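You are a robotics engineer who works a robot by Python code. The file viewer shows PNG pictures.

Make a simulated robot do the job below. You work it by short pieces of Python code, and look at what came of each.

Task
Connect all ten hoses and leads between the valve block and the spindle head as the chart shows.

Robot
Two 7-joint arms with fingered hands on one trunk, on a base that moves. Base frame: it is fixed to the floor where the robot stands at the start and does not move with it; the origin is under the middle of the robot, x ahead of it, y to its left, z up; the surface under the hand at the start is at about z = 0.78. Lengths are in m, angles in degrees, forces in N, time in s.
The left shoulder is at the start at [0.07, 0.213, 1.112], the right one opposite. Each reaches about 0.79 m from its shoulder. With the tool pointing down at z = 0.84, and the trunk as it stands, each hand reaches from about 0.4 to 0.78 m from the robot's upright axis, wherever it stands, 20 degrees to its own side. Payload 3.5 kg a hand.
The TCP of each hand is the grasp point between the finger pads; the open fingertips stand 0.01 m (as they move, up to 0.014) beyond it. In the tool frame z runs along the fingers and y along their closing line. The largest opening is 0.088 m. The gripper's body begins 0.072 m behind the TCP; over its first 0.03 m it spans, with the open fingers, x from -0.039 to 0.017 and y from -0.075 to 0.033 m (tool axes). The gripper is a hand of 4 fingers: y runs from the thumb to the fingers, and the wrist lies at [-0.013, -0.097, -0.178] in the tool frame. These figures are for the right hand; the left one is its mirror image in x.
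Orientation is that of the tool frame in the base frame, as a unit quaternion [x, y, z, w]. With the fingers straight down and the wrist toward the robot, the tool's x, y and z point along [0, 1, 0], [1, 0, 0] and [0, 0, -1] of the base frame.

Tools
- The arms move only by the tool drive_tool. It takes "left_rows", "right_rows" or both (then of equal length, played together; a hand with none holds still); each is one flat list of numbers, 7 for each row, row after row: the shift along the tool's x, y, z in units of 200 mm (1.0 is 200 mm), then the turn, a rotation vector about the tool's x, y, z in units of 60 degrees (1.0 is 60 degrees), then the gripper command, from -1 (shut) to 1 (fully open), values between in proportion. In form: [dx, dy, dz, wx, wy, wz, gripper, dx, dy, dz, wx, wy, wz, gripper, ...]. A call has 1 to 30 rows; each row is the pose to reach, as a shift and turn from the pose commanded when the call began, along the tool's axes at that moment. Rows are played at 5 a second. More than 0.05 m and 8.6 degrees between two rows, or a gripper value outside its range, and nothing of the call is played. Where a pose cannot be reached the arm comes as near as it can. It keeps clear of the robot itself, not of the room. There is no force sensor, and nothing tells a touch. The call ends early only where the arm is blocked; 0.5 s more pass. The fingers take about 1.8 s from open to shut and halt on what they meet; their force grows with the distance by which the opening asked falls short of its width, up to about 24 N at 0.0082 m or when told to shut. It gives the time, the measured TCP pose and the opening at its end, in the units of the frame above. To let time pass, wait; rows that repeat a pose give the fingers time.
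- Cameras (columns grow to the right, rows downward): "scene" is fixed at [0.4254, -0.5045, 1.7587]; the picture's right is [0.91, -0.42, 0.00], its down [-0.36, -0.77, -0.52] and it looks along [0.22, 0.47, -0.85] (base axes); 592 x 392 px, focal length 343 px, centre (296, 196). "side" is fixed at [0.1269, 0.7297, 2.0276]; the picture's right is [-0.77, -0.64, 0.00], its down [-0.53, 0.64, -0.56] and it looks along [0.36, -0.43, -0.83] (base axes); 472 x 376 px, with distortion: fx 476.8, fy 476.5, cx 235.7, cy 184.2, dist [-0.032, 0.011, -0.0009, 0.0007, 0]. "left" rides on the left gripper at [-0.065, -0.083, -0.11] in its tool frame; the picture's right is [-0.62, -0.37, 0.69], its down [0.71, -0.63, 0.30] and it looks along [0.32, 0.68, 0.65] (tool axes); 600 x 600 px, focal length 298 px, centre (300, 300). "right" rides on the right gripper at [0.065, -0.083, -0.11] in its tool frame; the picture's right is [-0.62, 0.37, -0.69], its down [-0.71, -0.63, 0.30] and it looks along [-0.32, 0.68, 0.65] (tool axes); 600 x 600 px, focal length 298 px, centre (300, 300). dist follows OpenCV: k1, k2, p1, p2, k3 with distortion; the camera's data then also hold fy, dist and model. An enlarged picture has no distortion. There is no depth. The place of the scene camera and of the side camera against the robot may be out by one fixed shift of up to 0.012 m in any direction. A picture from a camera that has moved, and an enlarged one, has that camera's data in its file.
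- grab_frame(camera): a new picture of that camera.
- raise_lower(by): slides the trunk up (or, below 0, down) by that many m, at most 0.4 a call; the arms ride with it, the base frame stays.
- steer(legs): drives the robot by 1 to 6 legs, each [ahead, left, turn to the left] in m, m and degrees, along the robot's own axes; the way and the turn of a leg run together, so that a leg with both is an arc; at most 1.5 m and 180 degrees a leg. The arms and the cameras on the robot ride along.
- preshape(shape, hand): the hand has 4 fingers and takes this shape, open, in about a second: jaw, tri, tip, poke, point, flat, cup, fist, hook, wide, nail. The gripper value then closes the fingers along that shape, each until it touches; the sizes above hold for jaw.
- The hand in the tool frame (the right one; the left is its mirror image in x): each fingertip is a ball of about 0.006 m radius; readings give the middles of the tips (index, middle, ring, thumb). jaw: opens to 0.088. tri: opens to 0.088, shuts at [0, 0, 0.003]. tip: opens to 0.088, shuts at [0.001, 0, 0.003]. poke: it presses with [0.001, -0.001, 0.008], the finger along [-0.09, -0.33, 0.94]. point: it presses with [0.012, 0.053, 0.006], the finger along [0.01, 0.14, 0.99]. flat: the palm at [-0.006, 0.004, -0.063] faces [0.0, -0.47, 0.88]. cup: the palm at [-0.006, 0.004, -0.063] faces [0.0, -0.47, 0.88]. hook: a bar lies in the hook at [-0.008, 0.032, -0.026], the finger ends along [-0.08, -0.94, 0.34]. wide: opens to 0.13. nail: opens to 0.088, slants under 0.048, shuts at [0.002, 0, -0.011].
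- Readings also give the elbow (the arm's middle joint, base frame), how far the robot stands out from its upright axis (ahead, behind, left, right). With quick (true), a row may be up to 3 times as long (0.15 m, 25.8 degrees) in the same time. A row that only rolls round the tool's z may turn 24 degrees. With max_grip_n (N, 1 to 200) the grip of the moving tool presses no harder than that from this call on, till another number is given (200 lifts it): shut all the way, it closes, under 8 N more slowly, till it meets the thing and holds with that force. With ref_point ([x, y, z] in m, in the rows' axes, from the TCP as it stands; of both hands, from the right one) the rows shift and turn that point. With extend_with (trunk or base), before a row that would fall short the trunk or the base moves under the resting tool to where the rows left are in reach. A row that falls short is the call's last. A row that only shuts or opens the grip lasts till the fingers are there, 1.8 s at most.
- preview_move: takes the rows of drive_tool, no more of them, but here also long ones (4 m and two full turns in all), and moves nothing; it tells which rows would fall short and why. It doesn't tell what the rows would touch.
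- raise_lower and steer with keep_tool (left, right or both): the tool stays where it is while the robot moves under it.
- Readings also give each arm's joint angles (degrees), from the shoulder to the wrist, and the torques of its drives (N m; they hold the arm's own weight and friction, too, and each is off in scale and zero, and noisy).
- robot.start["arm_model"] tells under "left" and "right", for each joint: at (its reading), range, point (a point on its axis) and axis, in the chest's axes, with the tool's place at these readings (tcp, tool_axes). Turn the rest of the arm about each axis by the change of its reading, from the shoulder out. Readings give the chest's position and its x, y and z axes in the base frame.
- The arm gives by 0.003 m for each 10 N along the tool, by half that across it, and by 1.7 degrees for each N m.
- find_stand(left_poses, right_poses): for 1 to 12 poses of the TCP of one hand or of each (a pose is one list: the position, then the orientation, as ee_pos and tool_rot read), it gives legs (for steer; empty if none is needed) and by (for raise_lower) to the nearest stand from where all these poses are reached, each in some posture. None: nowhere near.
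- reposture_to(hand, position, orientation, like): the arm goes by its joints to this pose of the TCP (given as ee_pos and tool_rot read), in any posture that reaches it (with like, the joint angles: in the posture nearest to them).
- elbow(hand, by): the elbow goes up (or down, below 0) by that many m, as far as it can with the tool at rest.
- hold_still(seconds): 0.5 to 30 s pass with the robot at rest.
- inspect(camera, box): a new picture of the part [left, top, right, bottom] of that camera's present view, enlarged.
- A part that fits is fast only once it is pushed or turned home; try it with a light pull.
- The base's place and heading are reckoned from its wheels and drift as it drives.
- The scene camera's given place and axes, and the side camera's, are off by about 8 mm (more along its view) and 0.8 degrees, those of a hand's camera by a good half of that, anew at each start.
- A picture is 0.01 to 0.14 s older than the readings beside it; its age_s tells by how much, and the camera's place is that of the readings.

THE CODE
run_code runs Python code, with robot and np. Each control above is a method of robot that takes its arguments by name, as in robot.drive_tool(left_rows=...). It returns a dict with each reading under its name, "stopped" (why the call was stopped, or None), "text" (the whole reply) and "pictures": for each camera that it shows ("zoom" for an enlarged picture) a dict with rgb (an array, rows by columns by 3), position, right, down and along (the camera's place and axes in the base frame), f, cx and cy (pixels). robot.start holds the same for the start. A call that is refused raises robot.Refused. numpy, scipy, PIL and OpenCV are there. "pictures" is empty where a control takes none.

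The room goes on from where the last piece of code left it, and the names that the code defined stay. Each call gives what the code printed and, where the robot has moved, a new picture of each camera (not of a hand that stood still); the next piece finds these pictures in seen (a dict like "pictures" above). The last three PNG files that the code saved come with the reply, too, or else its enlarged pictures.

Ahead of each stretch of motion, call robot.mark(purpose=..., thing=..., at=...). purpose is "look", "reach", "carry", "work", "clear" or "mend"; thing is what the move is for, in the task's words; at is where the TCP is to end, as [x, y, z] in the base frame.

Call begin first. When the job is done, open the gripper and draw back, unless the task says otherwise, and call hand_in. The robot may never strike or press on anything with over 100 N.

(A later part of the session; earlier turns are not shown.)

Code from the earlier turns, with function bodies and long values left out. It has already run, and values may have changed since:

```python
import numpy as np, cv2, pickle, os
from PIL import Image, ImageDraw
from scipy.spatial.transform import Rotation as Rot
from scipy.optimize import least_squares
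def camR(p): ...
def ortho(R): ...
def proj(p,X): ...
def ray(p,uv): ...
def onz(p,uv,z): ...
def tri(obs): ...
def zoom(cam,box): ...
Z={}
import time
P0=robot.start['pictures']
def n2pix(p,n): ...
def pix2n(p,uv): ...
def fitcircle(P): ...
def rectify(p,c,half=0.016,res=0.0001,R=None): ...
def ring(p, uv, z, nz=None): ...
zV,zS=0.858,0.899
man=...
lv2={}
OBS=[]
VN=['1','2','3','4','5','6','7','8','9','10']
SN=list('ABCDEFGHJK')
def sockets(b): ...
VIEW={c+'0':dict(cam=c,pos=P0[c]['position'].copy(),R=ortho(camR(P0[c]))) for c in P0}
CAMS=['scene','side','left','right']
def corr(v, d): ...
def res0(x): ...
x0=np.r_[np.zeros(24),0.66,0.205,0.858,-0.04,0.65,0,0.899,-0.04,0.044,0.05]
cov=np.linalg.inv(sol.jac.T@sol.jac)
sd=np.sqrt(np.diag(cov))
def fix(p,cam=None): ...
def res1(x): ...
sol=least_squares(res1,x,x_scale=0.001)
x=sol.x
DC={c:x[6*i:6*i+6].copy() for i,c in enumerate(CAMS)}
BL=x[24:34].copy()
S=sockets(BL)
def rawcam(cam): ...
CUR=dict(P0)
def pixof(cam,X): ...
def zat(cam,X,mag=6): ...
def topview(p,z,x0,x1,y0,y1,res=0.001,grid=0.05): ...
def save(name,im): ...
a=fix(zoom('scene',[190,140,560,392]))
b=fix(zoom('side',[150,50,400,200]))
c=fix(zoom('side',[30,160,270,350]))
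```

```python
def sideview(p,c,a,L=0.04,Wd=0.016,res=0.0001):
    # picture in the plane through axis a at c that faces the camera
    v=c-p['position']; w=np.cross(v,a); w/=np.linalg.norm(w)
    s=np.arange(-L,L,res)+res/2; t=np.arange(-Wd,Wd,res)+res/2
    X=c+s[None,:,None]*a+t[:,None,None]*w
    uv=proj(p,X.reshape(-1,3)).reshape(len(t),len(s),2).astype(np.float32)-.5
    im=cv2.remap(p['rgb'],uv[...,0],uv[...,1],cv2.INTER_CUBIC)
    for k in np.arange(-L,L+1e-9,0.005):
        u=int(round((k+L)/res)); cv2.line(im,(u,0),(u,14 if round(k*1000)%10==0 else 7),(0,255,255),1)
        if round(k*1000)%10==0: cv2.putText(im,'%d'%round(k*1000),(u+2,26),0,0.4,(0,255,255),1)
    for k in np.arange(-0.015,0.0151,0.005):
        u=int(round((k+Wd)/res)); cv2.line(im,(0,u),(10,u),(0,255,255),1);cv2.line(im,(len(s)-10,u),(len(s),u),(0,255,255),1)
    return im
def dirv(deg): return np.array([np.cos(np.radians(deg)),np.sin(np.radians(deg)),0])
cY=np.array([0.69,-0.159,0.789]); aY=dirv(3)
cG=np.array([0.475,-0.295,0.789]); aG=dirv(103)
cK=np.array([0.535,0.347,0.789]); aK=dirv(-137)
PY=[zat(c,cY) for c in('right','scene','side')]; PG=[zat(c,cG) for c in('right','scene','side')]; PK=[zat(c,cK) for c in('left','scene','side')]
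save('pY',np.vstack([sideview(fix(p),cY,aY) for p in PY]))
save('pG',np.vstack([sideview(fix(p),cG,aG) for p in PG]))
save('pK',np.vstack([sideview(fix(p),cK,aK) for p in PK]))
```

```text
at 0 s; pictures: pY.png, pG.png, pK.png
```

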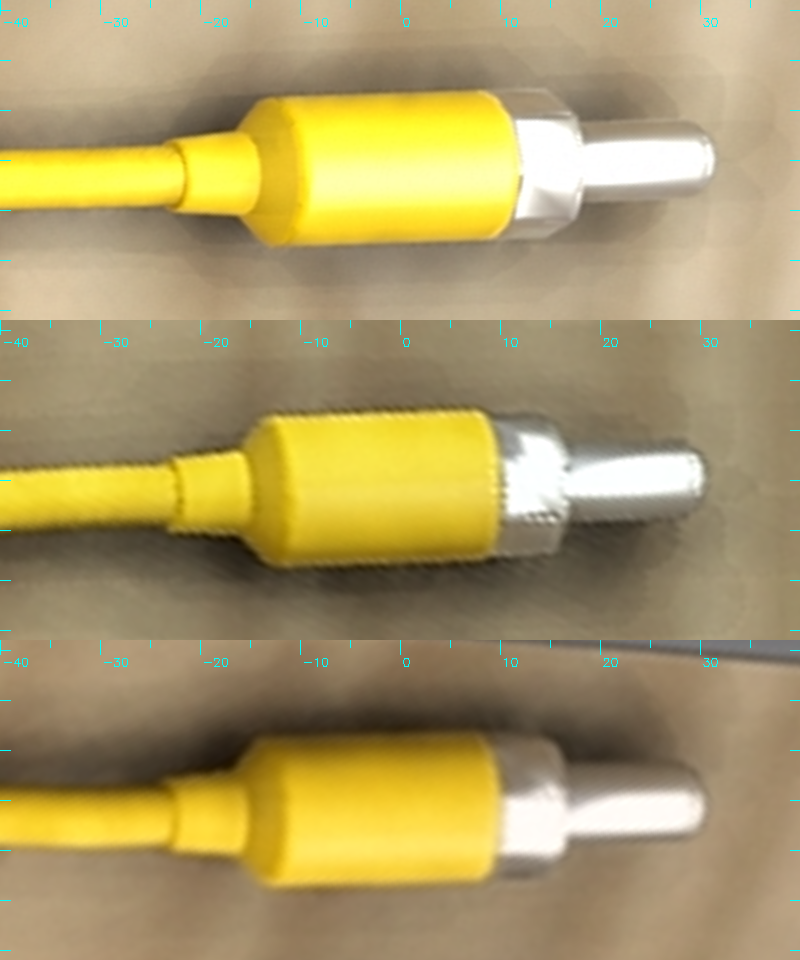

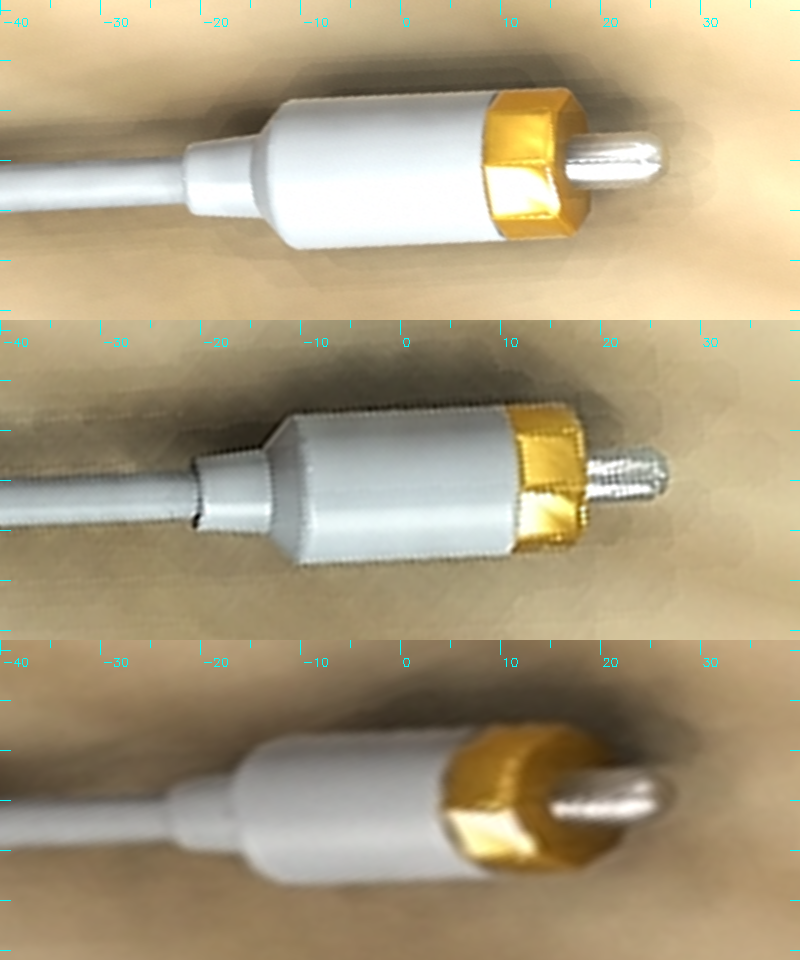

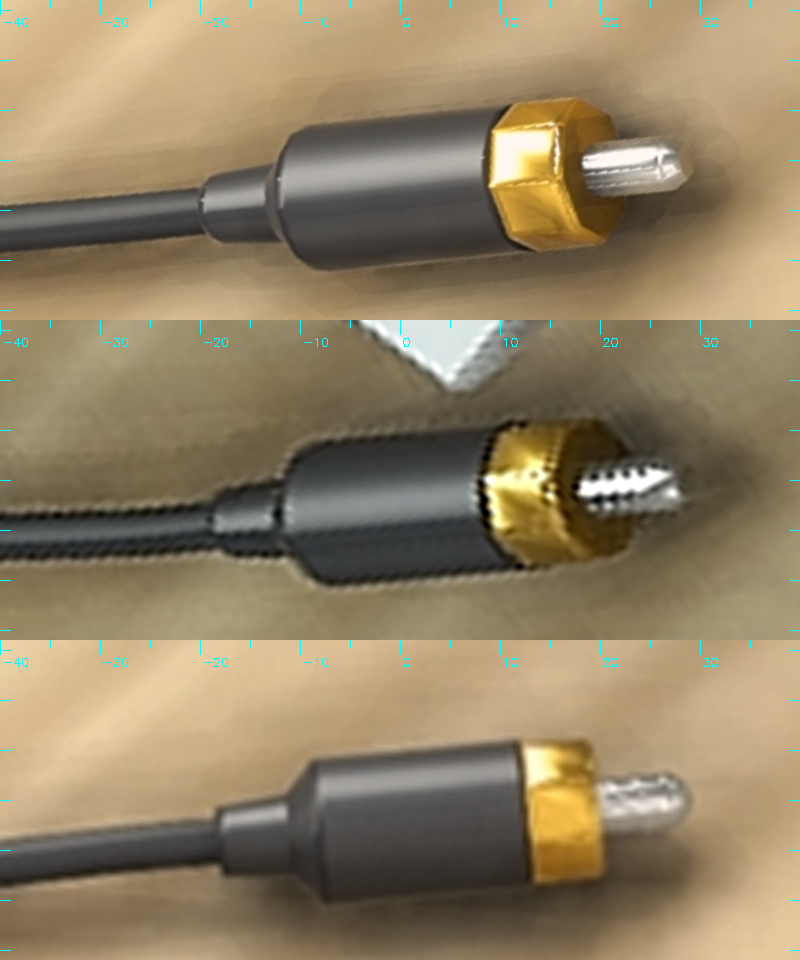

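```python
AM=robot.start['arm_model']
def fk(hand,q,full=False):
    m=AM[hand]; R=np.eye(3); t=np.zeros(3); pts=[];axs=[]
    for i in range(7):
        a=np.array(m['axis'][i]);a/=np.linalg.norm(a); p=np.array(m['point'][i])
        pts.append(R@p+t); axs.append(R@a)
        Ri=Rot.from_rotvec(a*np.radians(q[i]-m['at'][i])).as_matrix()
        t=t+R@(p-Ri@p); R=R@Ri
    T=R@np.array(m['tcp'])+t; Rt=R@ortho(np.array(m['tool_axes']).T)
    return (T,Rt,np.array(pts),np.array(axs)) if full else (T,Rt)
st=robot.start
for h in('left','right'):
    T,Rt,pts,axs=fk(h,st[h+'_joint angles'],True); C=np.array(st['chest axes']).T
    print(h,C@T+st['chest position'],st[h+'_ee_pos'])
    print((pts-T)@Rt); print(axs@Rt)
p=zoom('right',[200,230,420,500]); p=zoom('side',[310,0,410,80]); p=zoom('scene',[150,55,240,125])
```

```text
left [0.4948 0.2599 1.0397] [0.4974, 0.2615, 1.0391]
[[-0.1159 -0.4244 -0.0716]
 [-0.0484 -0.4244 -0.0716]
 [-0.0489 -0.4035 -0.1577]
 [-0.0426 -0.3276 -0.3518]
 [ 0.0109 -0.1509 -0.2259]
 [ 0.0127 -0.0969 -0.1778]
 [ 0.0127 -0.0638 -0.134 ]]
[[-1.     -0.0004 -0.0002]
 [ 0.0004 -0.9718 -0.2358]
 [ 0.0052 -0.2358  0.9718]
 [ 0.9669 -0.2466 -0.0651]
 [ 0.1178  0.6582 -0.7436]
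 [-0.9927  0.096  -0.0724]
 [ 0.     -0.6019 -0.7986]]
right [ 0.5227 -0.2014  1.1699] [0.5258, -0.1998, 1.1696]
[[ 0.0548 -0.4524  0.0581]
 [-0.0127 -0.4524  0.058 ]
 [-0.0459 -0.4311 -0.0212]
 [-0.1087 -0.3562 -0.2055]
 [ 0.0014 -0.1617 -0.2067]
 [-0.0126 -0.0969 -0.1778]
 [-0.0126 -0.0638 -0.134 ]]
[[-1.     -0.0008 -0.    ]
 [-0.0008  0.9654  0.2607]
 [-0.3748  0.2414 -0.8951]
 [ 0.778  -0.4433 -0.4452]
 [ 0.3228 -0.3259  0.8886]
 [-0.9265 -0.3005  0.2264]
 [-0.      0.6019  0.7986]]
at 0 s; pictures: 036_zoom.png, 037_zoom.png, 038_zoom.png
```

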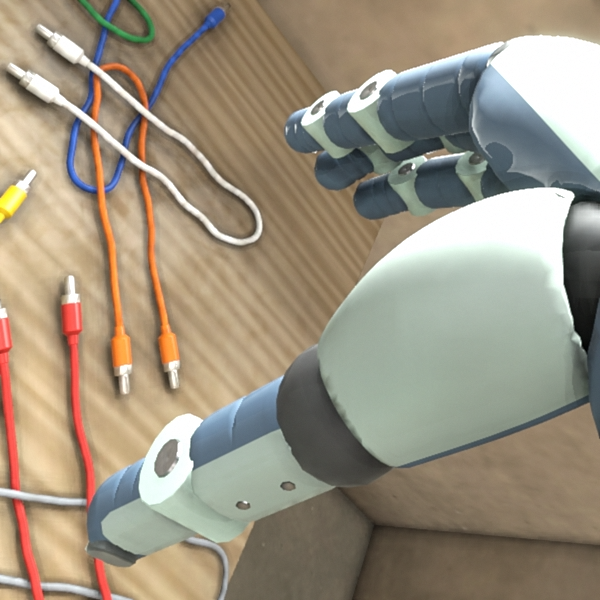

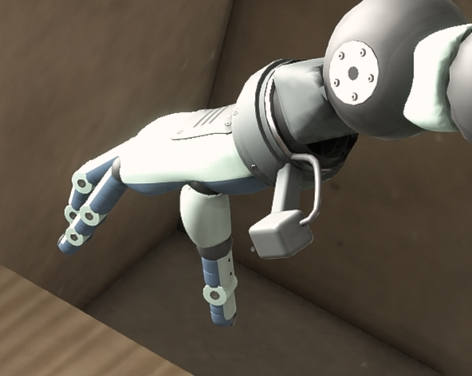

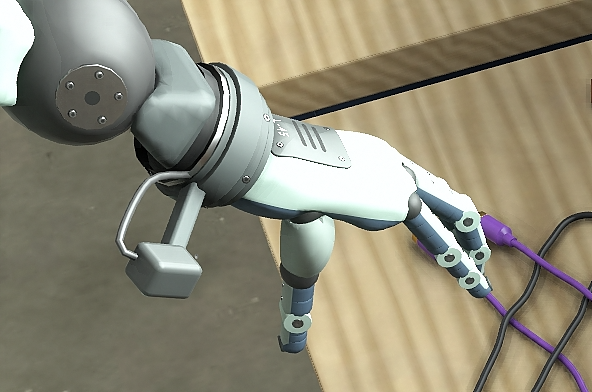

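```python
robot.mark(purpose='reach',thing='purple lead plug',at=[0.62,0.568,0.79])
r=robot.preshape(shape='tip',hand='left'); print(r['text'])
LAST=r
p1=zoom('left',[150,200,420,500]); p2=zoom('scene',[150,55,240,125]); p3=zoom('side',[195,165,285,235])
```

```text
time_s: 0.9
left_ee_pos: [0.4975, 0.2612, 1.0388]
left_tool_rot: [0.707, 0.708, -0.001, -0.001]
left_opening: 0.0878
left_shape: tip
left_fingertips: [[-0.0005, 0.0491, 0.001], [0.0083, -0.0029, -0.0361], [0.0207, -0.0072, -0.0423], [0.0003, -0.0499, 0.0011]]
left_joint angles: [166.4, -0.3, -14.8, 118.6, -11.8, -11.4, -6.9]
left_joint torques: [9.28, -0.31, -0.72, -3.46, -0.16, 0.44, 0.01]
left_elbow: [0.1663, 0.2193, 1.3921]
right_ee_pos: [0.5262, -0.1995, 1.1699]
right_tool_rot: [0.707, 0.707, -0.001, 0.0]
right_opening: 0.0876
right_shape: jaw
right_fingertips: [[0.0047, 0.0489, 0.0014], [-0.0091, 0.0499, 0.0027], [-0.023, 0.0502, -0.0005], [0.0002, -0.0496, 0.0014]]
right_joint angles: [164.9, 21.9, 33.0, 95.5, 46.5, -31.1, -22.1]
right_joint torques: [7.85, 0.22, 2.25, -6.44, -0.41, 0.41, 0.1]
right_elbow: [0.1645, -0.3073, 1.3762]
trunk travel left (down, up): [-0.675, 0.165]
robot x, y, heading: [0.0006, -0.0005, -0.2]
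stands out: [0.589, 0.265, 0.315, 0.382]
chest position: [0.0032, -0.0017, 1.1109]
chest axes: [[1.0, 0.0, -0.0026], [0.0, 1.0, 0.0001], [0.0026, -0.0001, 1.0]]
at 1 s; pictures: scene, side, 040_zoom.png, 041_zoom.png, 042_zoom.png
```

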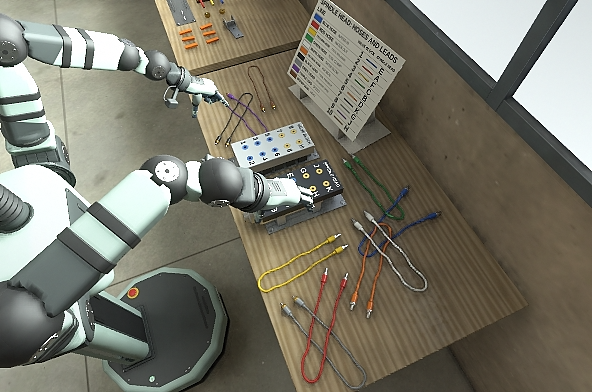

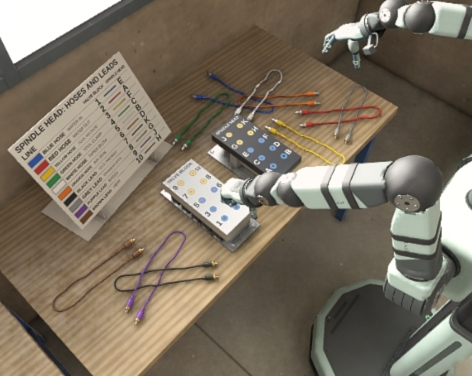

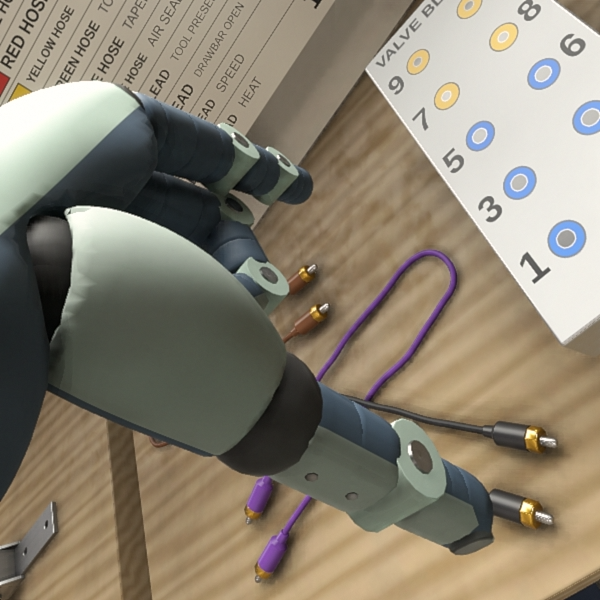

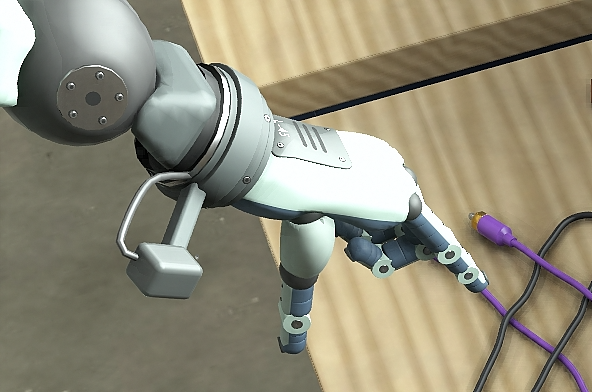

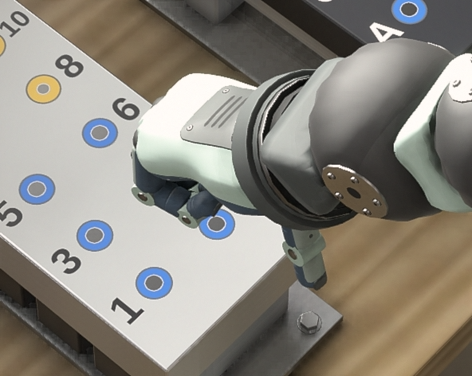

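```python
def pose(r,h): return np.array(r[h+'_ee_pos']),Rot.from_quat(r[h+'_tool_rot']).as_matrix()
T,R=pose(LAST,'left')
f1,f2,f3=fix(p1),fix(p2),fix(p3)
for n,o in {'midDIP':[(f1,(266,275)),(f2,(383,268))],'midPIP':[(f1,(235,206)),(f2,(426,252))],'idxDIP':[(f1,(283,160)),(f2,(471,277))],'idxPIP':[(f1,(241,140)),(f2,(450,256))],'thIP':[(f1,(419,457)),(f2,(297,324))],'idxtip':[(f1,(297,185)),(f2,(481,285))]}.items():
    X,e=tri(o); print(n,(X-T)@R,np.array(e)*1000)
def mark(p,Xs,col=(255,0,0),im=None):
    im=p['rgb'].copy() if im is None else im
    for u in proj(p,np.array(Xs)): cv2.circle(im,(int(round(u[0]-.5)),int(round(u[1]-.5))),3,col,1)
    return im
tips=T+np.array(LAST['left_fingertips'])@R.T
for i,f in enumerate((f1,f2,f3)): save('m%d'%i,mark(f,list(tips)+[f1['position']]*(i>0)))
print((p1['position']-T)@R)
```

```text
midDIP [ 0.0018  0.004  -0.0264] [0.0574 0.0574]
midPIP [ 0.0014  0.0273 -0.0281] [0.1898 0.1898]
idxDIP [-0.0081  0.0451 -0.0119] [0.4062 0.4062]
idxPIP [-0.0117  0.0367 -0.0326] [0.2489 0.2489]
thIP [-0.0083 -0.0466 -0.0185] [0.0891 0.0891]
idxtip [-0.0002  0.0506  0.0028] [0.5182 0.5182]
[-0.0657 -0.0822 -0.1109]
at 1 s; pictures: m0.png, m1.png, m2.png
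```

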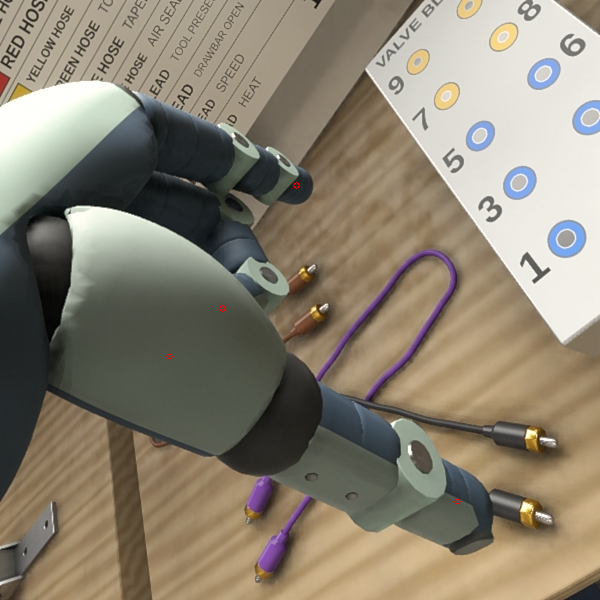

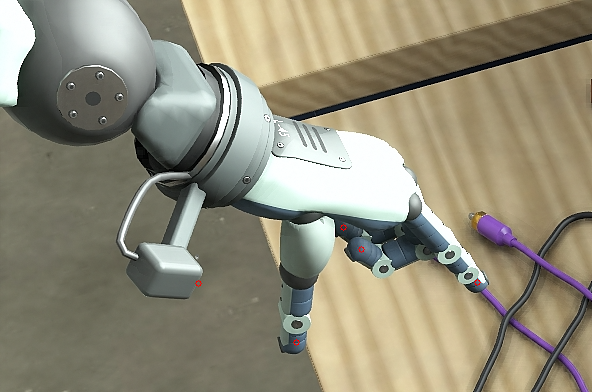

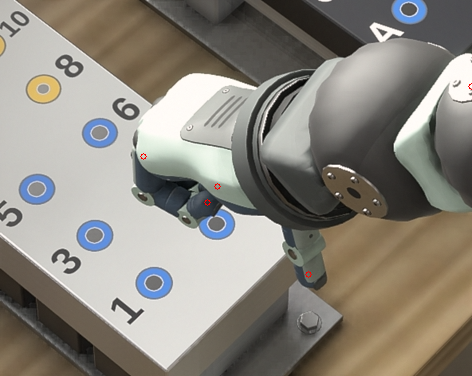

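```python
a=zoom('scene',[0,150,330,392]); b=zoom('side',[240,130,472,376]); c=zoom('left',[300,400,600,600])
```

```text
at 1 s; pictures: 044_zoom.png, 045_zoom.png, 046_zoom.png
```

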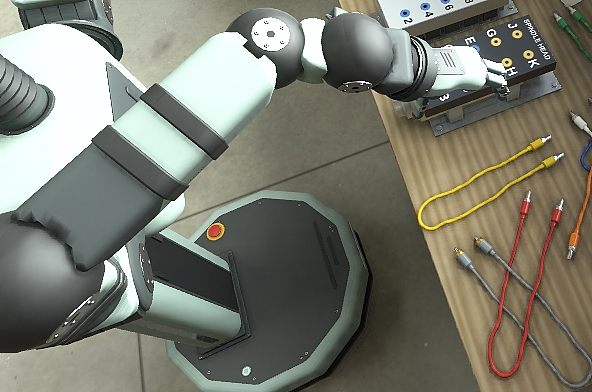

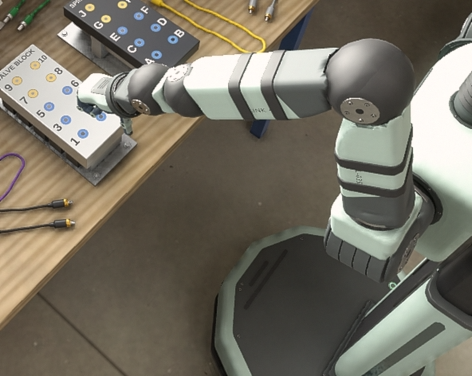

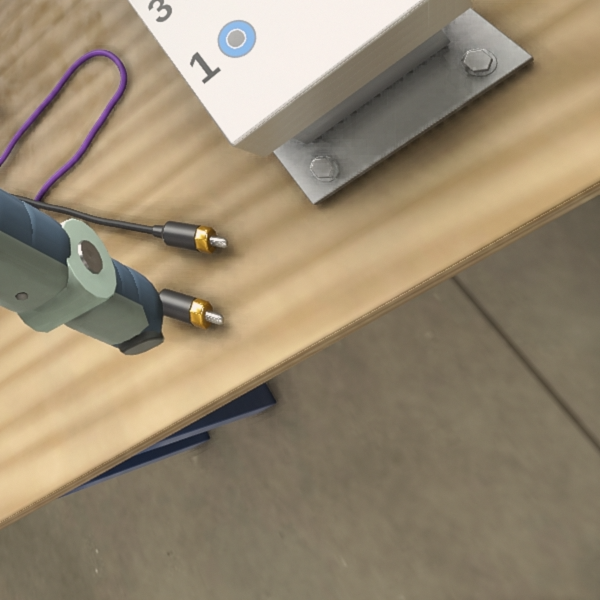

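```python
print('left foot',onz(fix(c),(268,388),0.04),onz(fix(c),(207,437),0.04),'right foot',onz(fix(b),(258,132),0.03))
print('base front',onz(fix(a),(368,280),0.15),onz(fix(a),(368,280),0.25))
def toolR(hand,cfg,beta,a,up_or_trail):
    """plug axis a (tip direction); second vector: unit vector normal to a, on the side where the hand is"""
    b=np.radians(beta); u=np.asarray(up_or_trail,float); a=np.asarray(a,float)
    sx=(1 if cfg=='P' else -1)*(1 if hand=='right' else -1)
    z=np.cos(b)*a-np.sin(b)*u; x=sx*(np.sin(b)*a+np.cos(b)*u)
    return np.stack([x,np.cross(z,x),z],1)
def axis_tool(hand,cfg,beta):
    b=np.radians(beta); sx=(1 if cfg=='P' else -1)*(1 if hand=='right' else -1)
    return np.array([sx*np.sin(b),0,np.cos(b)])
UP=np.array([0,0,1.])
def Rpick(hand,cfg,beta,deg): return toolR(hand,cfg,beta,dirv(deg),UP)
def Rins(hand,cfg,beta,trail): return toolR(hand,cfg,beta,-UP,dirv(trail))
def ik(hand,T,R,q0,iters=60,w=0.002):
    lo,hi=np.array(AM[hand]['range']).T; q=np.clip(np.array(q0,float),lo+1,hi-1)
    for i in range(iters):
        t,Rt,pts,axs=fk(hand,q,True)
        e=np.r_[T-t,0.2*Rot.from_matrix(R@Rt.T).as_rotvec()]
        J=np.r_[np.cross(axs,t-pts).T,0.2*axs.T]
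        g=-(1/np.maximum(hi-q,1)**2-1/np.maximum(q-lo,1)**2)*15
        Jp=J.T@np.linalg.inv(J@J.T+1e-4*np.eye(6))
        dq=Jp@e+(np.eye(7)-np.linalg.pinv(J)@J)@np.clip(g,-.1,.1)*(i<iters-8)
        dq*=min(1,0.3/np.abs(dq).max()) if np.abs(dq).max()>0 else 1
        q=np.clip(q+np.degrees(dq),lo+.5,hi-.5)
    t,Rt=fk(hand,q); err=np.linalg.norm(np.r_[T-t,0.2*Rot.from_matrix(R@Rt.T).as_rotvec()])
    return q,err,np.minimum(q-lo,hi-q).min()
def tochest(T,R,base):
    x,y,th,z=base; C=Rot.from_euler('z',th,degrees=True).as_matrix()
    return C.T@(T-np.array([x+0.005,y,z])),C.T@R
def elbow_of(hand,q,base):
    C=Rot.from_euler('z',base[2],degrees=True).as_matrix(); return C@fk(hand,q,True)[2][3]+[base[0],base[1],base[3]]
Q0={h:np.array(LAST[h+'_joint angles']) for h in('left','right')}
def test(hand,T,R,base,name='',q0=None):
    q,e,m=ik(hand,*tochest(np.array(T),R,base),Q0[hand] if q0 is None else q0)
    print('%-14s'%name,np.round(q),'err %.3f margin %.0f'%(e,m),np.round(elbow_of(hand,q,base),2)); return q
for base in([0,0,0,1.11],[0.15,0.05,0,1.11],[0.18,0.05,0,1.05]):
    print(base)
    test('left',[0.62,0.568,0.79],Rpick('left','N',45,110),base,'purple')
    test('left',[0.757,0.443,0.79],Rpick('left','P',50,-95),base,'brown')
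    test('left',[0.503,0.373,0.79],Rpick('left','P',50,-133),base,'black')
    for k in('9','J','K'):
        for tr in(90,135,170): test('left',S[k]+[0,0,.02],Rins('left','N',45,tr),base,k+' N%d'%tr)
        for tr in(150,180,210): test('left',S[k]+[0,0,.02],Rins('left','P',50,tr),base,k+' P%d'%tr)
```

```text
left foot [0.5193 0.6788 0.04  ] [0.5085 0.8193 0.04  ] right foot [ 0.4589 -0.4793  0.03  ]
base front [ 0.2474 -0.0871  0.15  ] [ 0.258  -0.1134  0.25  ]
[0, 0, 0, 1.11]
purple         [ 86.  11. -28.  39.  19. -15.  -8.] err 0.000 margin 34 [0.35 0.28 1.07]
brown          [ 73.  39.  65.  20.   0. -53. -40.] err 0.121 margin 18 [0.3  0.38 1.03]
black          [ 78.  47.  48.  33. -15. -82. -56.] err 0.000 margin 31 [0.27 0.42 1.05]
9 N90          [ 84.  23.  57.  20.   0. -47. -21.] err 0.010 margin 18 [0.35 0.3  1.07]
9 N135         [110.  14.  15.  68.   6.  13.  41.] err 0.000 margin 37 [0.35 0.28 1.19]
9 N170         [103.  -2.  23.  52.  49.   7.  72.] err 0.000 margin 21 [0.36 0.19 1.15]
9 P150         [  85.   25.   61.   24.    0.  -69. -161.] err 0.040 margin 11 [0.34 0.32 1.07]
9 P180         [ 95.  20.  11.  35. -44. -23. -99.] err 0.000 margin 33 [0.35 0.31 1.1 ]
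9 P210         [111.   6.  -2.  66. -18.  12. -78.] err 0.000 margin 29 [0.35 0.25 1.19]
J N90          [ 99.   5.  27.  40. -15. -21.  16.] err 0.000 margin 28 [0.36 0.22 1.13]
J N135         [106.  -3.  45.  59.  37.  16.  41.] err 0.000 margin 20 [0.35 0.18 1.17]
J N170         [ 89. -22. -12.  19.  55. -37.  87.] err 0.166 margin 0 [0.34 0.11 1.08]
J P150         [  88.    4.   59.   20.   -0.  -59. -148.] err 0.011 margin 18 [0.36 0.21 1.09]
J P180         [108.  -1.  15.  55. -23.  -7. -95.] err 0.000 margin 22 [0.36 0.2  1.18]
J P210         [109.  -4.  37.  61.  19.  12. -88.] err 0.000 margin 19 [0.35 0.17 1.18]
K N90          [ 98.  -1.  30.  37. -10. -21.  16.] err 0.000 margin 22 [0.36 0.19 1.12]
K N135         [101.  -9.  52.  49.  43.  17.  37.] err 0.000 margin 14 [0.35 0.14 1.15]
K N170         [ 80. -22. -47.   5.  33. -63. 112.] err 0.186 margin 0 [0.34 0.12 1.04]
K P150         [  89.   -1.   59.   20.   -0.  -54. -146.] err 0.015 margin 18 [0.36 0.18 1.09]
K P180         [106.  -4.  24.  51. -15.  -8. -98.] err 0.000 margin 19 [0.36 0.18 1.17]
K P210         [104. -10.  45.  51.  26.  11. -92.] err 0.000 margin 13 [0.35 0.14 1.16]
[0.15, 0.05, 0, 1.11]
purple         [110.   9. -15.  98.  34.  22.  -3.] err 0.000 margin 32 [0.5  0.32 1.18]
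brown          [ 76.  47.  52.  32. -18. -54. -30.] err 0.000 margin 30 [0.43 0.46 1.04]
black          [120.  55. -11.  93. -34. -48. -60.] err 0.000 margin 50 [0.37 0.51 1.17]
9 N90          [119.  33.   9.  91. -28.  -4.  -6.] err 0.000 margin 51 [0.45 0.42 1.21]
9 N135         [126.  17.  18. 113.  17.  41.  49.] err 0.000 margin 31 [0.46 0.34 1.26]
9 N170         [119.  -5.  30. 100.  65.  19. 107.] err 0.000 margin 18 [0.48 0.22 1.23]
9 P150         [ 113.   30.    8.   76.  -50.  -33. -132.] err 0.000 margin 34 [0.47 0.41 1.18]
9 P180         [ 124.   21.   -2.  101.  -42.    8. -124.] err 0.000 margin 42 [0.46 0.37 1.24]
9 P210         [128.  13.  10. 112.  -9.  38. -92.] err 0.000 margin 32 [0.46 0.32 1.27]
J N90          [120.  12.  31.  97.  -7.  13.  11.] err 0.000 margin 35 [0.48 0.31 1.24]
J N135         [116.  -5.  55.  96.  62.  33.  73.] err 0.000 margin 18 [0.49 0.22 1.22]
J N170         [110. -22.  50.  62.  84.   7.  94.] err 0.059 margin 0 [0.47 0.13 1.18]
J P150         [ 118.    7.   20.   86.  -36.  -12. -123.] err 0.000 margin 30 [0.49 0.29 1.23]
J P180         [ 123.    7.   33.  102.   -7.   21. -107.] err 0.000 margin 30 [0.48 0.28 1.25]
J P210         [115.  -0.  57.  97.  46.  38. -73.] err 0.000 margin 23 [0.49 0.24 1.22]
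K N90          [117.   7.  39.  93.   1.  15.  14.] err 0.000 margin 30 [0.49 0.28 1.22]
K N135         [110. -11.  61.  86.  68.  33.  70.] err 0.000 margin 12 [0.49 0.18 1.2 ]
K N170         [105. -22.  50.  47.  84.   7.  89.] err 0.138 margin 0 [0.48 0.13 1.16]
K P150         [ 116.    4.   27.   83.  -29.  -10. -122.] err 0.000 margin 27 [0.49 0.27 1.22]
K P180         [ 118.    4.   43.   97.    3.   22. -106.] err 0.000 margin 27 [0.49 0.26 1.23]
K P210         [107.  -5.  67.  87.  53.  39. -77.] err 0.000 margin 18 [0.5  0.21 1.19]
[0.18, 0.05, 0, 1.05]
purple         [123.   9. -18. 111.  33.  25.  -5.] err 0.000 margin 32 [0.51 0.32 1.18]
brown          [102.  52.  17.  55. -35. -42. -15.] err 0.000 margin 49 [0.44 0.49 1.06]
black          [138.  49. -31. 105. -40. -49. -59.] err 0.000 margin 32 [0.39 0.5  1.17]
9 N90          [134.  33.   4. 103. -26.  -5.  -5.] err 0.000 margin 36 [0.44 0.42 1.2 ]
9 N135         [140.  17.  17. 123.  21.  38.  55.] err 0.000 margin 21 [0.45 0.34 1.25]
9 N170         [132.  -5.  32. 112.  65.  14. 110.] err 0.000 margin 18 [0.48 0.22 1.23]
9 P150         [ 128.   31.    2.   90.  -48.  -32. -133.] err 0.000 margin 36 [0.47 0.41 1.18]
9 P180         [ 138.   22.   -5.  113.  -40.    6. -123.] err 0.000 margin 31 [0.45 0.37 1.23]
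9 P210         [141.  15.  11. 123.  -4.  36. -88.] err 0.000 margin 21 [0.45 0.33 1.26]
J N90          [132.  14.  32. 106.  -2.  13.  17.] err 0.000 margin 37 [0.48 0.32 1.23]
J N135         [130.  -6.  55. 106.  63.  23.  81.] err 0.000 margin 17 [0.48 0.21 1.22]
J N170         [125. -22.  53.  75.  84.  -4.  99.] err 0.046 margin 0 [0.47 0.13 1.19]
J P150         [ 130.   10.   21.   97.  -33.  -12. -121.] err 0.000 margin 33 [0.49 0.3  1.22]
J P180         [ 134.   10.   37.  111.   -1.   20. -101.] err 0.000 margin 33 [0.47 0.3  1.24]
J P210         [127.  -1.  59. 105.  52.  31. -62.] err 0.000 margin 22 [0.49 0.23 1.22]
K N90          [128.   9.  41. 103.   6.  14.  20.] err 0.000 margin 32 [0.49 0.29 1.22]
K N135         [126. -13.  59.  96.  67.  21.  80.] err 0.000 margin 10 [0.48 0.17 1.21]
K N170         [122. -22.  52.  62.  84.  -6.  95.] err 0.114 margin 0 [0.48 0.13 1.18]
K P150         [ 128.    6.   29.   94.  -27.   -9. -119.] err 0.000 margin 29 [0.5  0.28 1.21]
K P180         [129.   5.  46. 106.   9.  20. -98.] err 0.000 margin 28 [0.49 0.27 1.22]
K P210         [121.  -7.  67.  95.  59.  31. -64.] err 0.000 margin 16 [0.5  0.2  1.19]
at 1 s; pictures: none, as the robot has not moved
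```

```python
picks=[('left','N',45,110,[0.62,0.568],'purple'),('left','P',50,-95,[0.757,0.443],'brown'),('left','P',50,-133,[0.503,0.373],'black'),
('right','P',50,105,[0.472,-0.293],'grey'),('right','P',50,45,[0.613,-0.257],'redP'),('right','N',45,45,[0.613,-0.257],'redN'),('right','N',45,3,[0.69,-0.159],'yellowN'),('right','P',50,3,[0.69,-0.159],'yellowP'),
('right','N',45,-135,[0.69,-0.383],'orangeN'),('right','P',50,-135,[0.69,-0.383],'orangeP'),('right','P',50,100,[0.836,-0.142],'white'),('right','P',50,97,[0.875,0.07],'greenP'),('left','N',45,97,[0.875,0.07],'greenLN'),('right','N',45,25,[0.99,-0.113],'blueN'),('right','P',50,25,[0.99,-0.113],'blueP')]
for base in([0.2,0.05,0,1.05],[0.25,0.05,0,1.05]):
    print(base)
    for h,cfg,be,d,xy,n in picks: test(h,xy+[0.79],Rpick(h,cfg,be,d),base,n)
    for k in('1','8','A','B'):
        for tr in(180,225,270): test('right',S[k]+[0,0,.02],Rins('right','N',45,tr),base,k+' N%d'%tr)
        for tr in(130,160,190): test('right',S[k]+[0,0,.02],Rins('right','P',50,tr),base,k+' P%d'%tr)
```

```text
[0.2, 0.05, 0, 1.05]
purple         [124.   9. -18. 115.  33.  28.  -4.] err 0.000 margin 29 [0.52 0.32 1.19]
brown          [109.  54.  11.  63. -35. -39. -18.] err 0.000 margin 49 [0.44 0.5  1.08]
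black          [139.  48. -36. 108. -42. -47. -61.] err 0.000 margin 31 [0.41 0.49 1.18]
grey           [ 97. 119.  69. 121.  47. -31. -84.] err 0.000 margin 23 [ 0.15 -0.43  1.02]
redP           [123. 104.  33. 140.  20.  48. -30.] err 0.000 margin 4 [ 0.23 -0.45  1.  ]
redN           [ 124.   41.  -23.   93.  -61.  -52. -156.] err 0.000 margin 16 [ 0.46 -0.36  1.15]
yellowN        [ 128.   52.    9.  120.  -18.    1. -150.] err 0.000 margin 22 [ 0.43 -0.39  1.14]
yellowP        [120. -10.  28. 120.  69.  16. 130.] err 0.000 margin 13 [ 0.53 -0.1   1.17]
orangeN        [113.   0.  -1.  84.  57. -14.   6.] err 0.000 margin 23 [ 0.55 -0.17  1.14]
orangeP        [  81.   19.  -12.    6.    0. -114. -144.] err 0.041 margin 0 [ 0.54 -0.26  0.98]
white          [100.  39.  41.  68.  -6. -27. -27.] err 0.000 margin 62 [ 0.51 -0.33  1.07]
greenP         [ 94.  11.  49.  56.   3. -12. -14.] err 0.000 margin 34 [ 0.56 -0.2   1.05]
greenLN        [ 79. -22. -64.   9.  -1. -71.  38.] err 0.154 margin 0 [0.54 0.17 0.98]
blueN          [  84.   17.   59.   22.    0.  -59. -153.] err 0.070 margin 19 [ 0.55 -0.22  1.  ]
blueP          [ 86. -14. -19.  22.  19. -24.  87.] err 0.000 margin 9 [ 0.55 -0.1   1.  ]
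1 N180         [149. -22.  67.  75.  84. -40. 125.] err 0.259 margin 0 [ 0.41 -0.03  1.27]
1 N225         [135. -22.  77. 104.  84.   8. 116.] err 0.137 margin 0 [ 0.46 -0.02  1.23]
1 N270         [114.  -6.  75. 121.  56.  43.  50.] err 0.000 margin 17 [ 0.54 -0.1   1.16]
1 P130         [138. -22.  76.  88.  84.   4. -13.] err 0.186 margin 0 [ 0.45 -0.02  1.24]
1 P160         [128. -22.  79. 107.  79.  31. -30.] err 0.085 margin 0 [ 0.48 -0.02  1.21]
1 P190         [111.  -6.  78. 120.  44.  44. -89.] err 0.000 margin 17 [ 0.54 -0.1   1.15]
8 N180         [121. -22.  46.  59.  84. -23. 109.] err 0.221 margin 0 [ 0.5  -0.03  1.17]
8 N225         [124. -22.  62.  95.  75.  20.  93.] err 0.020 margin 0 [ 0.49 -0.03  1.19]
8 N270         [114.  11.  60. 108.  24.  29.  16.] err 0.000 margin 34 [ 0.54 -0.19  1.16]
8 P130         [114. -22.  70.  74.  84.  26. -39.] err 0.076 margin 0 [ 0.51 -0.02  1.15]
8 P160         [112.  -9.  73. 101.  61.  41. -69.] err 0.000 margin 14 [ 0.54 -0.09  1.15]
8 P190         [ 119.    6.   54.  109.    9.   25. -111.] err 0.000 margin 29 [ 0.53 -0.17  1.18]
A N180         [148. -22.  74. 121.  84. -30. 145.] err 0.038 margin 0 [ 0.41 -0.02  1.27]
A N225         [156. -20.  72. 144.  71.  12. 139.] err 0.065 margin 0 [ 0.38 -0.04  1.29]
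A N270         [134.  46.  53. 144.  29.  36.  18.] err 0.091 margin 0 [ 0.44 -0.36  1.19]
A P130         [155. -22.  76. 139.  76.   4.  11.] err 0.009 margin 0 [ 0.38 -0.02  1.28]
A P160         [152.  -9.  70. 144.  68.  36.  -8.] err 0.086 margin 0 [ 0.41 -0.09  1.3 ]
A P190         [ 135.   43.   52.  144.   18.   33. -113.] err 0.104 margin 0 [ 0.44 -0.35  1.2 ]
B N180         [152. -22.  72. 134.  77. -28. 152.] err 0.014 margin 0 [ 0.4  -0.02  1.28]
B N225         [157. -11.  68. 144.  72.  18. 141.] err 0.144 margin 0 [ 0.39 -0.08  1.31]
B N270         [136.  68.  50. 144.  33.  25.   2.] err 0.112 margin 0 [ 0.37 -0.43  1.13]
B P130         [157. -21.  73. 144.  74.   9.  17.] err 0.041 margin 0 [ 0.38 -0.03  1.29]
B P160         [153.   6.  65. 144.  66.  41. -16.] err 0.163 margin 0 [ 0.41 -0.17  1.31]
B P190         [ 138.   67.   49.  144.   25.   21. -126.] err 0.137 margin 0 [ 0.37 -0.43  1.14]
[0.25, 0.05, 0, 1.05]
purple         [125.  10. -21. 125.  33.  37.  -0.] err 0.000 margin 19 [0.57 0.32 1.19]
brown          [122.  58.  -4.  78. -35. -34. -25.] err 0.000 margin 48 [0.46 0.51 1.11]
black          [141.  45. -47. 116. -47. -46. -69.] err 0.000 margin 28 [0.45 0.49 1.19]
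grey           [ 86. 127.  73. 125.  42. -35. -88.] err 0.000 margin 19 [ 0.16 -0.41  1.05]
redP           [143.  62. -39. 144. -58.  45. -51.] err 0.035 margin 0 [ 0.41 -0.43  1.13]
redN           [ 127.   38.  -35.  104.  -64.  -48. -165.] err 0.000 margin 7 [ 0.51 -0.36  1.17]
yellowN        [ 135.   58.    0.  130.  -18.    4. -157.] err 0.000 margin 14 [ 0.45 -0.41  1.14]
yellowP        [121. -16.  29. 131.  70.  15. 144.] err 0.000 margin 7 [ 0.57 -0.07  1.17]
orangeN        [118.   2.   0. 100.  57.  -7.  14.] err 0.000 margin 25 [ 0.59 -0.17  1.16]
orangeP        [  95.   18.  -15.   37.  -10. -109. -136.] err 0.000 margin 6 [ 0.6  -0.26  1.05]
white          [106.  46.  37.  85.  -4. -18. -31.] err 0.000 margin 59 [ 0.53 -0.36  1.09]
greenP         [ 99.  18.  49.  76.   4.  -0. -14.] err 0.000 margin 41 [ 0.6  -0.23  1.08]
greenLN        [ 84. -22. -14.  23.  72. -41. -23.] err 0.241 margin 0 [0.59 0.16 1.  ]
blueN          [  78.    9.   60.    2.   -0.  -72. -153.] err 0.028 margin 0 [ 0.6  -0.18  0.98]
blueP          [97.  4. 44. 51. 47. 19. 45.] err 0.000 margin 27 [ 0.61 -0.16  1.07]
1 N180         [170. -22.  77.  85.  73. -52. 134.] err 0.254 margin 0 [ 0.37 -0.02  1.31]
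1 N225         [153. -22.  85. 112.  79.  -2. 127.] err 0.168 margin 0 [ 0.44 -0.02  1.28]
1 N270         [123. -17.  76. 127.  64.  43.  73.] err 0.000 margin 6 [ 0.55 -0.05  1.2 ]
1 P130         [164. -22.  85.  99.  74. -11.  -1.] err 0.205 margin 0 [ 0.39 -0.02  1.3 ]
1 P160         [143. -22.  84. 114.  77.  23. -15.] err 0.128 margin 0 [ 0.48 -0.02  1.26]
1 P190         [117. -15.  81. 125.  58.  47. -68.] err 0.000 margin 8 [ 0.57 -0.06  1.17]
8 N180         [130. -22.  54.  70.  84. -26. 118.] err 0.201 margin 0 [ 0.53 -0.03  1.21]
8 N225         [127. -22.  67. 104.  82.  18. 104.] err 0.042 margin 0 [ 0.53 -0.03  1.2 ]
8 N270         [116.  10.  62. 118.  30.  36.  25.] err 0.000 margin 26 [ 0.59 -0.19  1.17]
8 P130         [123. -22.  69.  86.  84.  18. -24.] err 0.095 margin 0 [ 0.54 -0.02  1.19]
8 P160         [122. -16.  70. 109.  66.  38. -48.] err 0.000 margin 7 [ 0.55 -0.05  1.19]
8 P190         [ 120.    6.   59.  119.   16.   33. -106.] err 0.000 margin 25 [ 0.58 -0.17  1.19]
A N180         [155. -22.  84. 128.  81. -37. 155.] err 0.049 margin 0 [ 0.43 -0.02  1.29]
A N225         [164. -22.  89. 144.  71.   0. 152.] err 0.107 margin 0 [ 0.39 -0.02  1.3 ]
A N270         [141.  55.  56. 144.  41.  35.  30.] err 0.218 margin 0 [ 0.45 -0.39  1.19]
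A P130         [166. -22.  88. 144.  72.  -5.  21.] err 0.030 margin 0 [ 0.38 -0.02  1.3 ]
A P160         [163. -15.  85. 144.  71.  25.  12.] err 0.143 margin 0 [ 0.4  -0.06  1.32]
A P190         [ 142.   53.   58.  144.   31.   33. -100.] err 0.228 margin 0 [ 0.45 -0.38  1.2 ]
B N180         [155. -22.  83. 140.  76. -35. 163.] err 0.021 margin 0 [ 0.43 -0.02  1.29]
B N225         [165.  -8.  89. 144.  71.  -0. 152.] err 0.200 margin 0 [ 0.39 -0.09  1.33]
B N270         [137.  93.  60. 144.  50.  17.   5.] err 0.228 margin 0 [ 0.33 -0.46  1.05]
B P130         [167. -22.  88. 144.  71.  -3.  28.] err 0.086 margin 0 [ 0.38 -0.02  1.3 ]
B P160         [161.  12.  85. 144.  71.  22.  -1.] err 0.244 margin 0 [ 0.41 -0.2   1.33]
B P190         [ 140.   99.   60.  144.   46.   10. -124.] err 0.262 margin 0 [ 0.31 -0.46  1.02]
at 1 s; pictures: none, as the robot has not moved
```

```python
from scipy.spatial.transform import Slerp
from scipy.ndimage import map_coordinates
def unit(v): v=np.asarray(v,float); return v/np.linalg.norm(v)
PROF={'hose':dict(rp=0.004,lp=0.014,r1=0.0042,r2=0.0036),'lead':dict(rp=0.00275,lp=0.009,r1=0.004,r2=0.0034)}
RB=0.00748
def outline(kind,C,A,cam):
    """C (n,3) shoulder point, A (n,3) tip direction -> outline points (n,m,3), their outward normals, weights"""
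    pr=PROF[kind]; v=cam-(C-0.015*A); d=np.linalg.norm(v,axis=1,keepdims=True); v=v/d
    ca=(v*A).sum(1,keepdims=True); n=v-ca*A; sa=np.linalg.norm(n,axis=1,keepdims=True); n=n/sa; w=np.cross(A,n)
    P=[];N=[];W=[]
    def side(s0,s1,r0,r1,k,wt):
        for t in np.linspace(0,1,k):
            s=s0+(s1-s0)*t; r=r0+(r1-r0)*t; e=r/(d*sa)
            for sg in(1,-1):
                P.append(C+s*A+r*(sg*w*np.sqrt(1-e*e)+n*e)); N.append(sg*w); W.append(wt)
    side(-0.0275,-0.008,RB,RB,14,1); side(-0.006,-0.001,0.00725,0.00725,3,0.6)
    side(0.002,pr['lp']-0.002,pr['rp'],pr['rp'],6,1); side(-0.038,-0.033,pr['r2'],pr['r1'],4,0.8)
    def arc(s,r,k,wt,flip=None):
        for t in np.linspace(-1.1,1.1,k):
            nn=n if flip is None else n*flip
            rad=np.cos(t)*nn+np.sin(t)*w; tan=-np.sin(t)*nn+np.cos(t)*w
            m=np.cross(tan,v); m/=np.linalg.norm(m,axis=1,keepdims=True)
            P.append(C+s*A+r*rad); N.append(m); W.append(wt)
    arc(-0.007,RB,9,1.3); sg=np.where(ca>0,-1.,1.)
    arc(pr['lp']-0.0004,pr['rp']-0.001,3,1.5,sg); arc(-0.039,pr['r2'],3,0.6); arc(0,0.0071,7,0.6,sg)
    return np.stack(P,1),np.stack(N,1),np.array(W)
def prep(p):
    if 'lab' not in p: p['lab']=cv2.cvtColor(cv2.GaussianBlur(p['rgb'],(0,0),0.8).astype(np.float32)/255,cv2.COLOR_RGB2Lab)
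    return p
def samp(p,X):
    sh=X.shape[:2]; uv=proj(p,X.reshape(-1,3)).reshape(sh+(2,)).astype(np.float32)-0.5
    return cv2.remap(p['lab'],uv[...,0],uv[...,1],cv2.INTER_LINEAR,borderMode=cv2.BORDER_REPLICATE)
def score(kind,C,A,views,dl):
    tot=0
    for p,wt in views:
        P,N,W=outline(kind,C,A,p['position'])
        de=max(dl,0.9*np.linalg.norm(C[0]-p['position'])/p['f'])
        g=np.linalg.norm(samp(p,P+de*N)-samp(p,P-de*N),axis=-1)
        tot=tot+wt*((g/(g+18))*W).sum(1)/W.sum()
    return tot
def fitplug(kind,C0,A0,views,sp=0.004,sa=8,flat=None,prior=None,seed=0):
    rng=np.random.default_rng(seed); views=[(prep(p),w) for p,w in views]
    A0=unit(A0); e1=unit(np.cross(UP if abs(A0[2])<0.9 else [1,0,0],A0)); e2=np.cross(A0,e1)
    def mk(x):
        A=A0+x[:,3:4]*e1+x[:,4:5]*e2; M=C0-0.016*A0+x[:,:3]
        if flat is not None: A[:,2]=0; M[:,2]=flat
        A/=np.linalg.norm(A,axis=1,keepdims=True); return M+0.016*A,A
    mu=np.zeros(5); cov=np.diag([sp]*3+[np.radians(sa)]*2)**2
    for it in range(26):
        n=3000 if it<3 else 900
        xs=rng.multivariate_normal(mu,cov,n); xs[0]=mu; C,A=mk(xs)
        sc=score(kind,C,A,views,max(0.0002,0.0012*0.85**it))
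        if prior is not None: sc=sc-prior(C,A)
        el=xs[np.argsort(-sc)[:n//20]]; dm=el-mu; mu=el.mean(0); cov=0.35*cov+0.65*(0.5*dm.T@dm/len(el)+0.5*np.cov(el.T))+np.diag([2e-5]*3+[1e-3]*2)**2
    C,A=mk(mu[None]); return C[0],A[0],[round(float(score(kind,C,A,[(p,1)],0.0003)[0]),2) for p,w in views]
def overlay(kind,C,A,p,size=400,half=0.036,extra=()):
    M=C-0.012*A; u=proj(p,M)[0]; k=size/2/(half*p['f']/((M-p['position'])@p['along']))
    Mx=np.array([[k,0,size/2-k*(u[0]-.5)],[0,k,size/2-k*(u[1]-.5)]]); im=cv2.warpAffine(p['rgb'],Mx,(size,size),flags=cv2.INTER_CUBIC)
    P,N,W=outline(kind,C[None],A[None],p['position'])
    for q in proj(p,P[0]): cv2.circle(im,tuple(np.round(((q-u)*k+size/2)*8).astype(int)),8,(0,255,255),-1,cv2.LINE_AA,3)
    for X in extra:
        q=proj(p,X)[0]; cv2.circle(im,tuple(np.round(((q-u)*k+size/2)*8).astype(int)),14,(255,0,0),-1,cv2.LINE_AA,3)
    return im
def az(a): return float(np.degrees(np.arctan2(a[1],a[0])))
ims=[]
for kind,c0,a0,PP,s0 in(('hose',cY,aY,PY,0.016),('lead',cG,aG,PG,0.017),('lead',cK,aK,PK,0.019)):
    vs=[(fix(p),1) for p in PP]; t=time.time()
    C,A,sc=fitplug(kind,c0+s0*a0,a0,vs); print(C,A,az(A),sc,time.time()-t)
    ims.append(np.hstack([overlay(kind,C,A,p) for p,w in vs]))
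save('fit',np.vstack(ims))
```

```text
[ 0.7048 -0.1585  0.789 ] [ 0.9959  0.0884 -0.021 ] 5.074663196063559 [0.54, 0.54, 0.51] 3.2969181537628174
[ 0.4713 -0.2784  0.7879] [-0.2669  0.9635 -0.0199] 105.48133826315907 [0.53, 0.43, 0.41] 2.753596305847168
[0.5197 0.3342 0.7893] [-0.6607 -0.7506 -0.0035] -131.3566333961082 [0.44, 0.47, 0.41] 2.7987685203552246
at 1 s; pictures: fit.png
```

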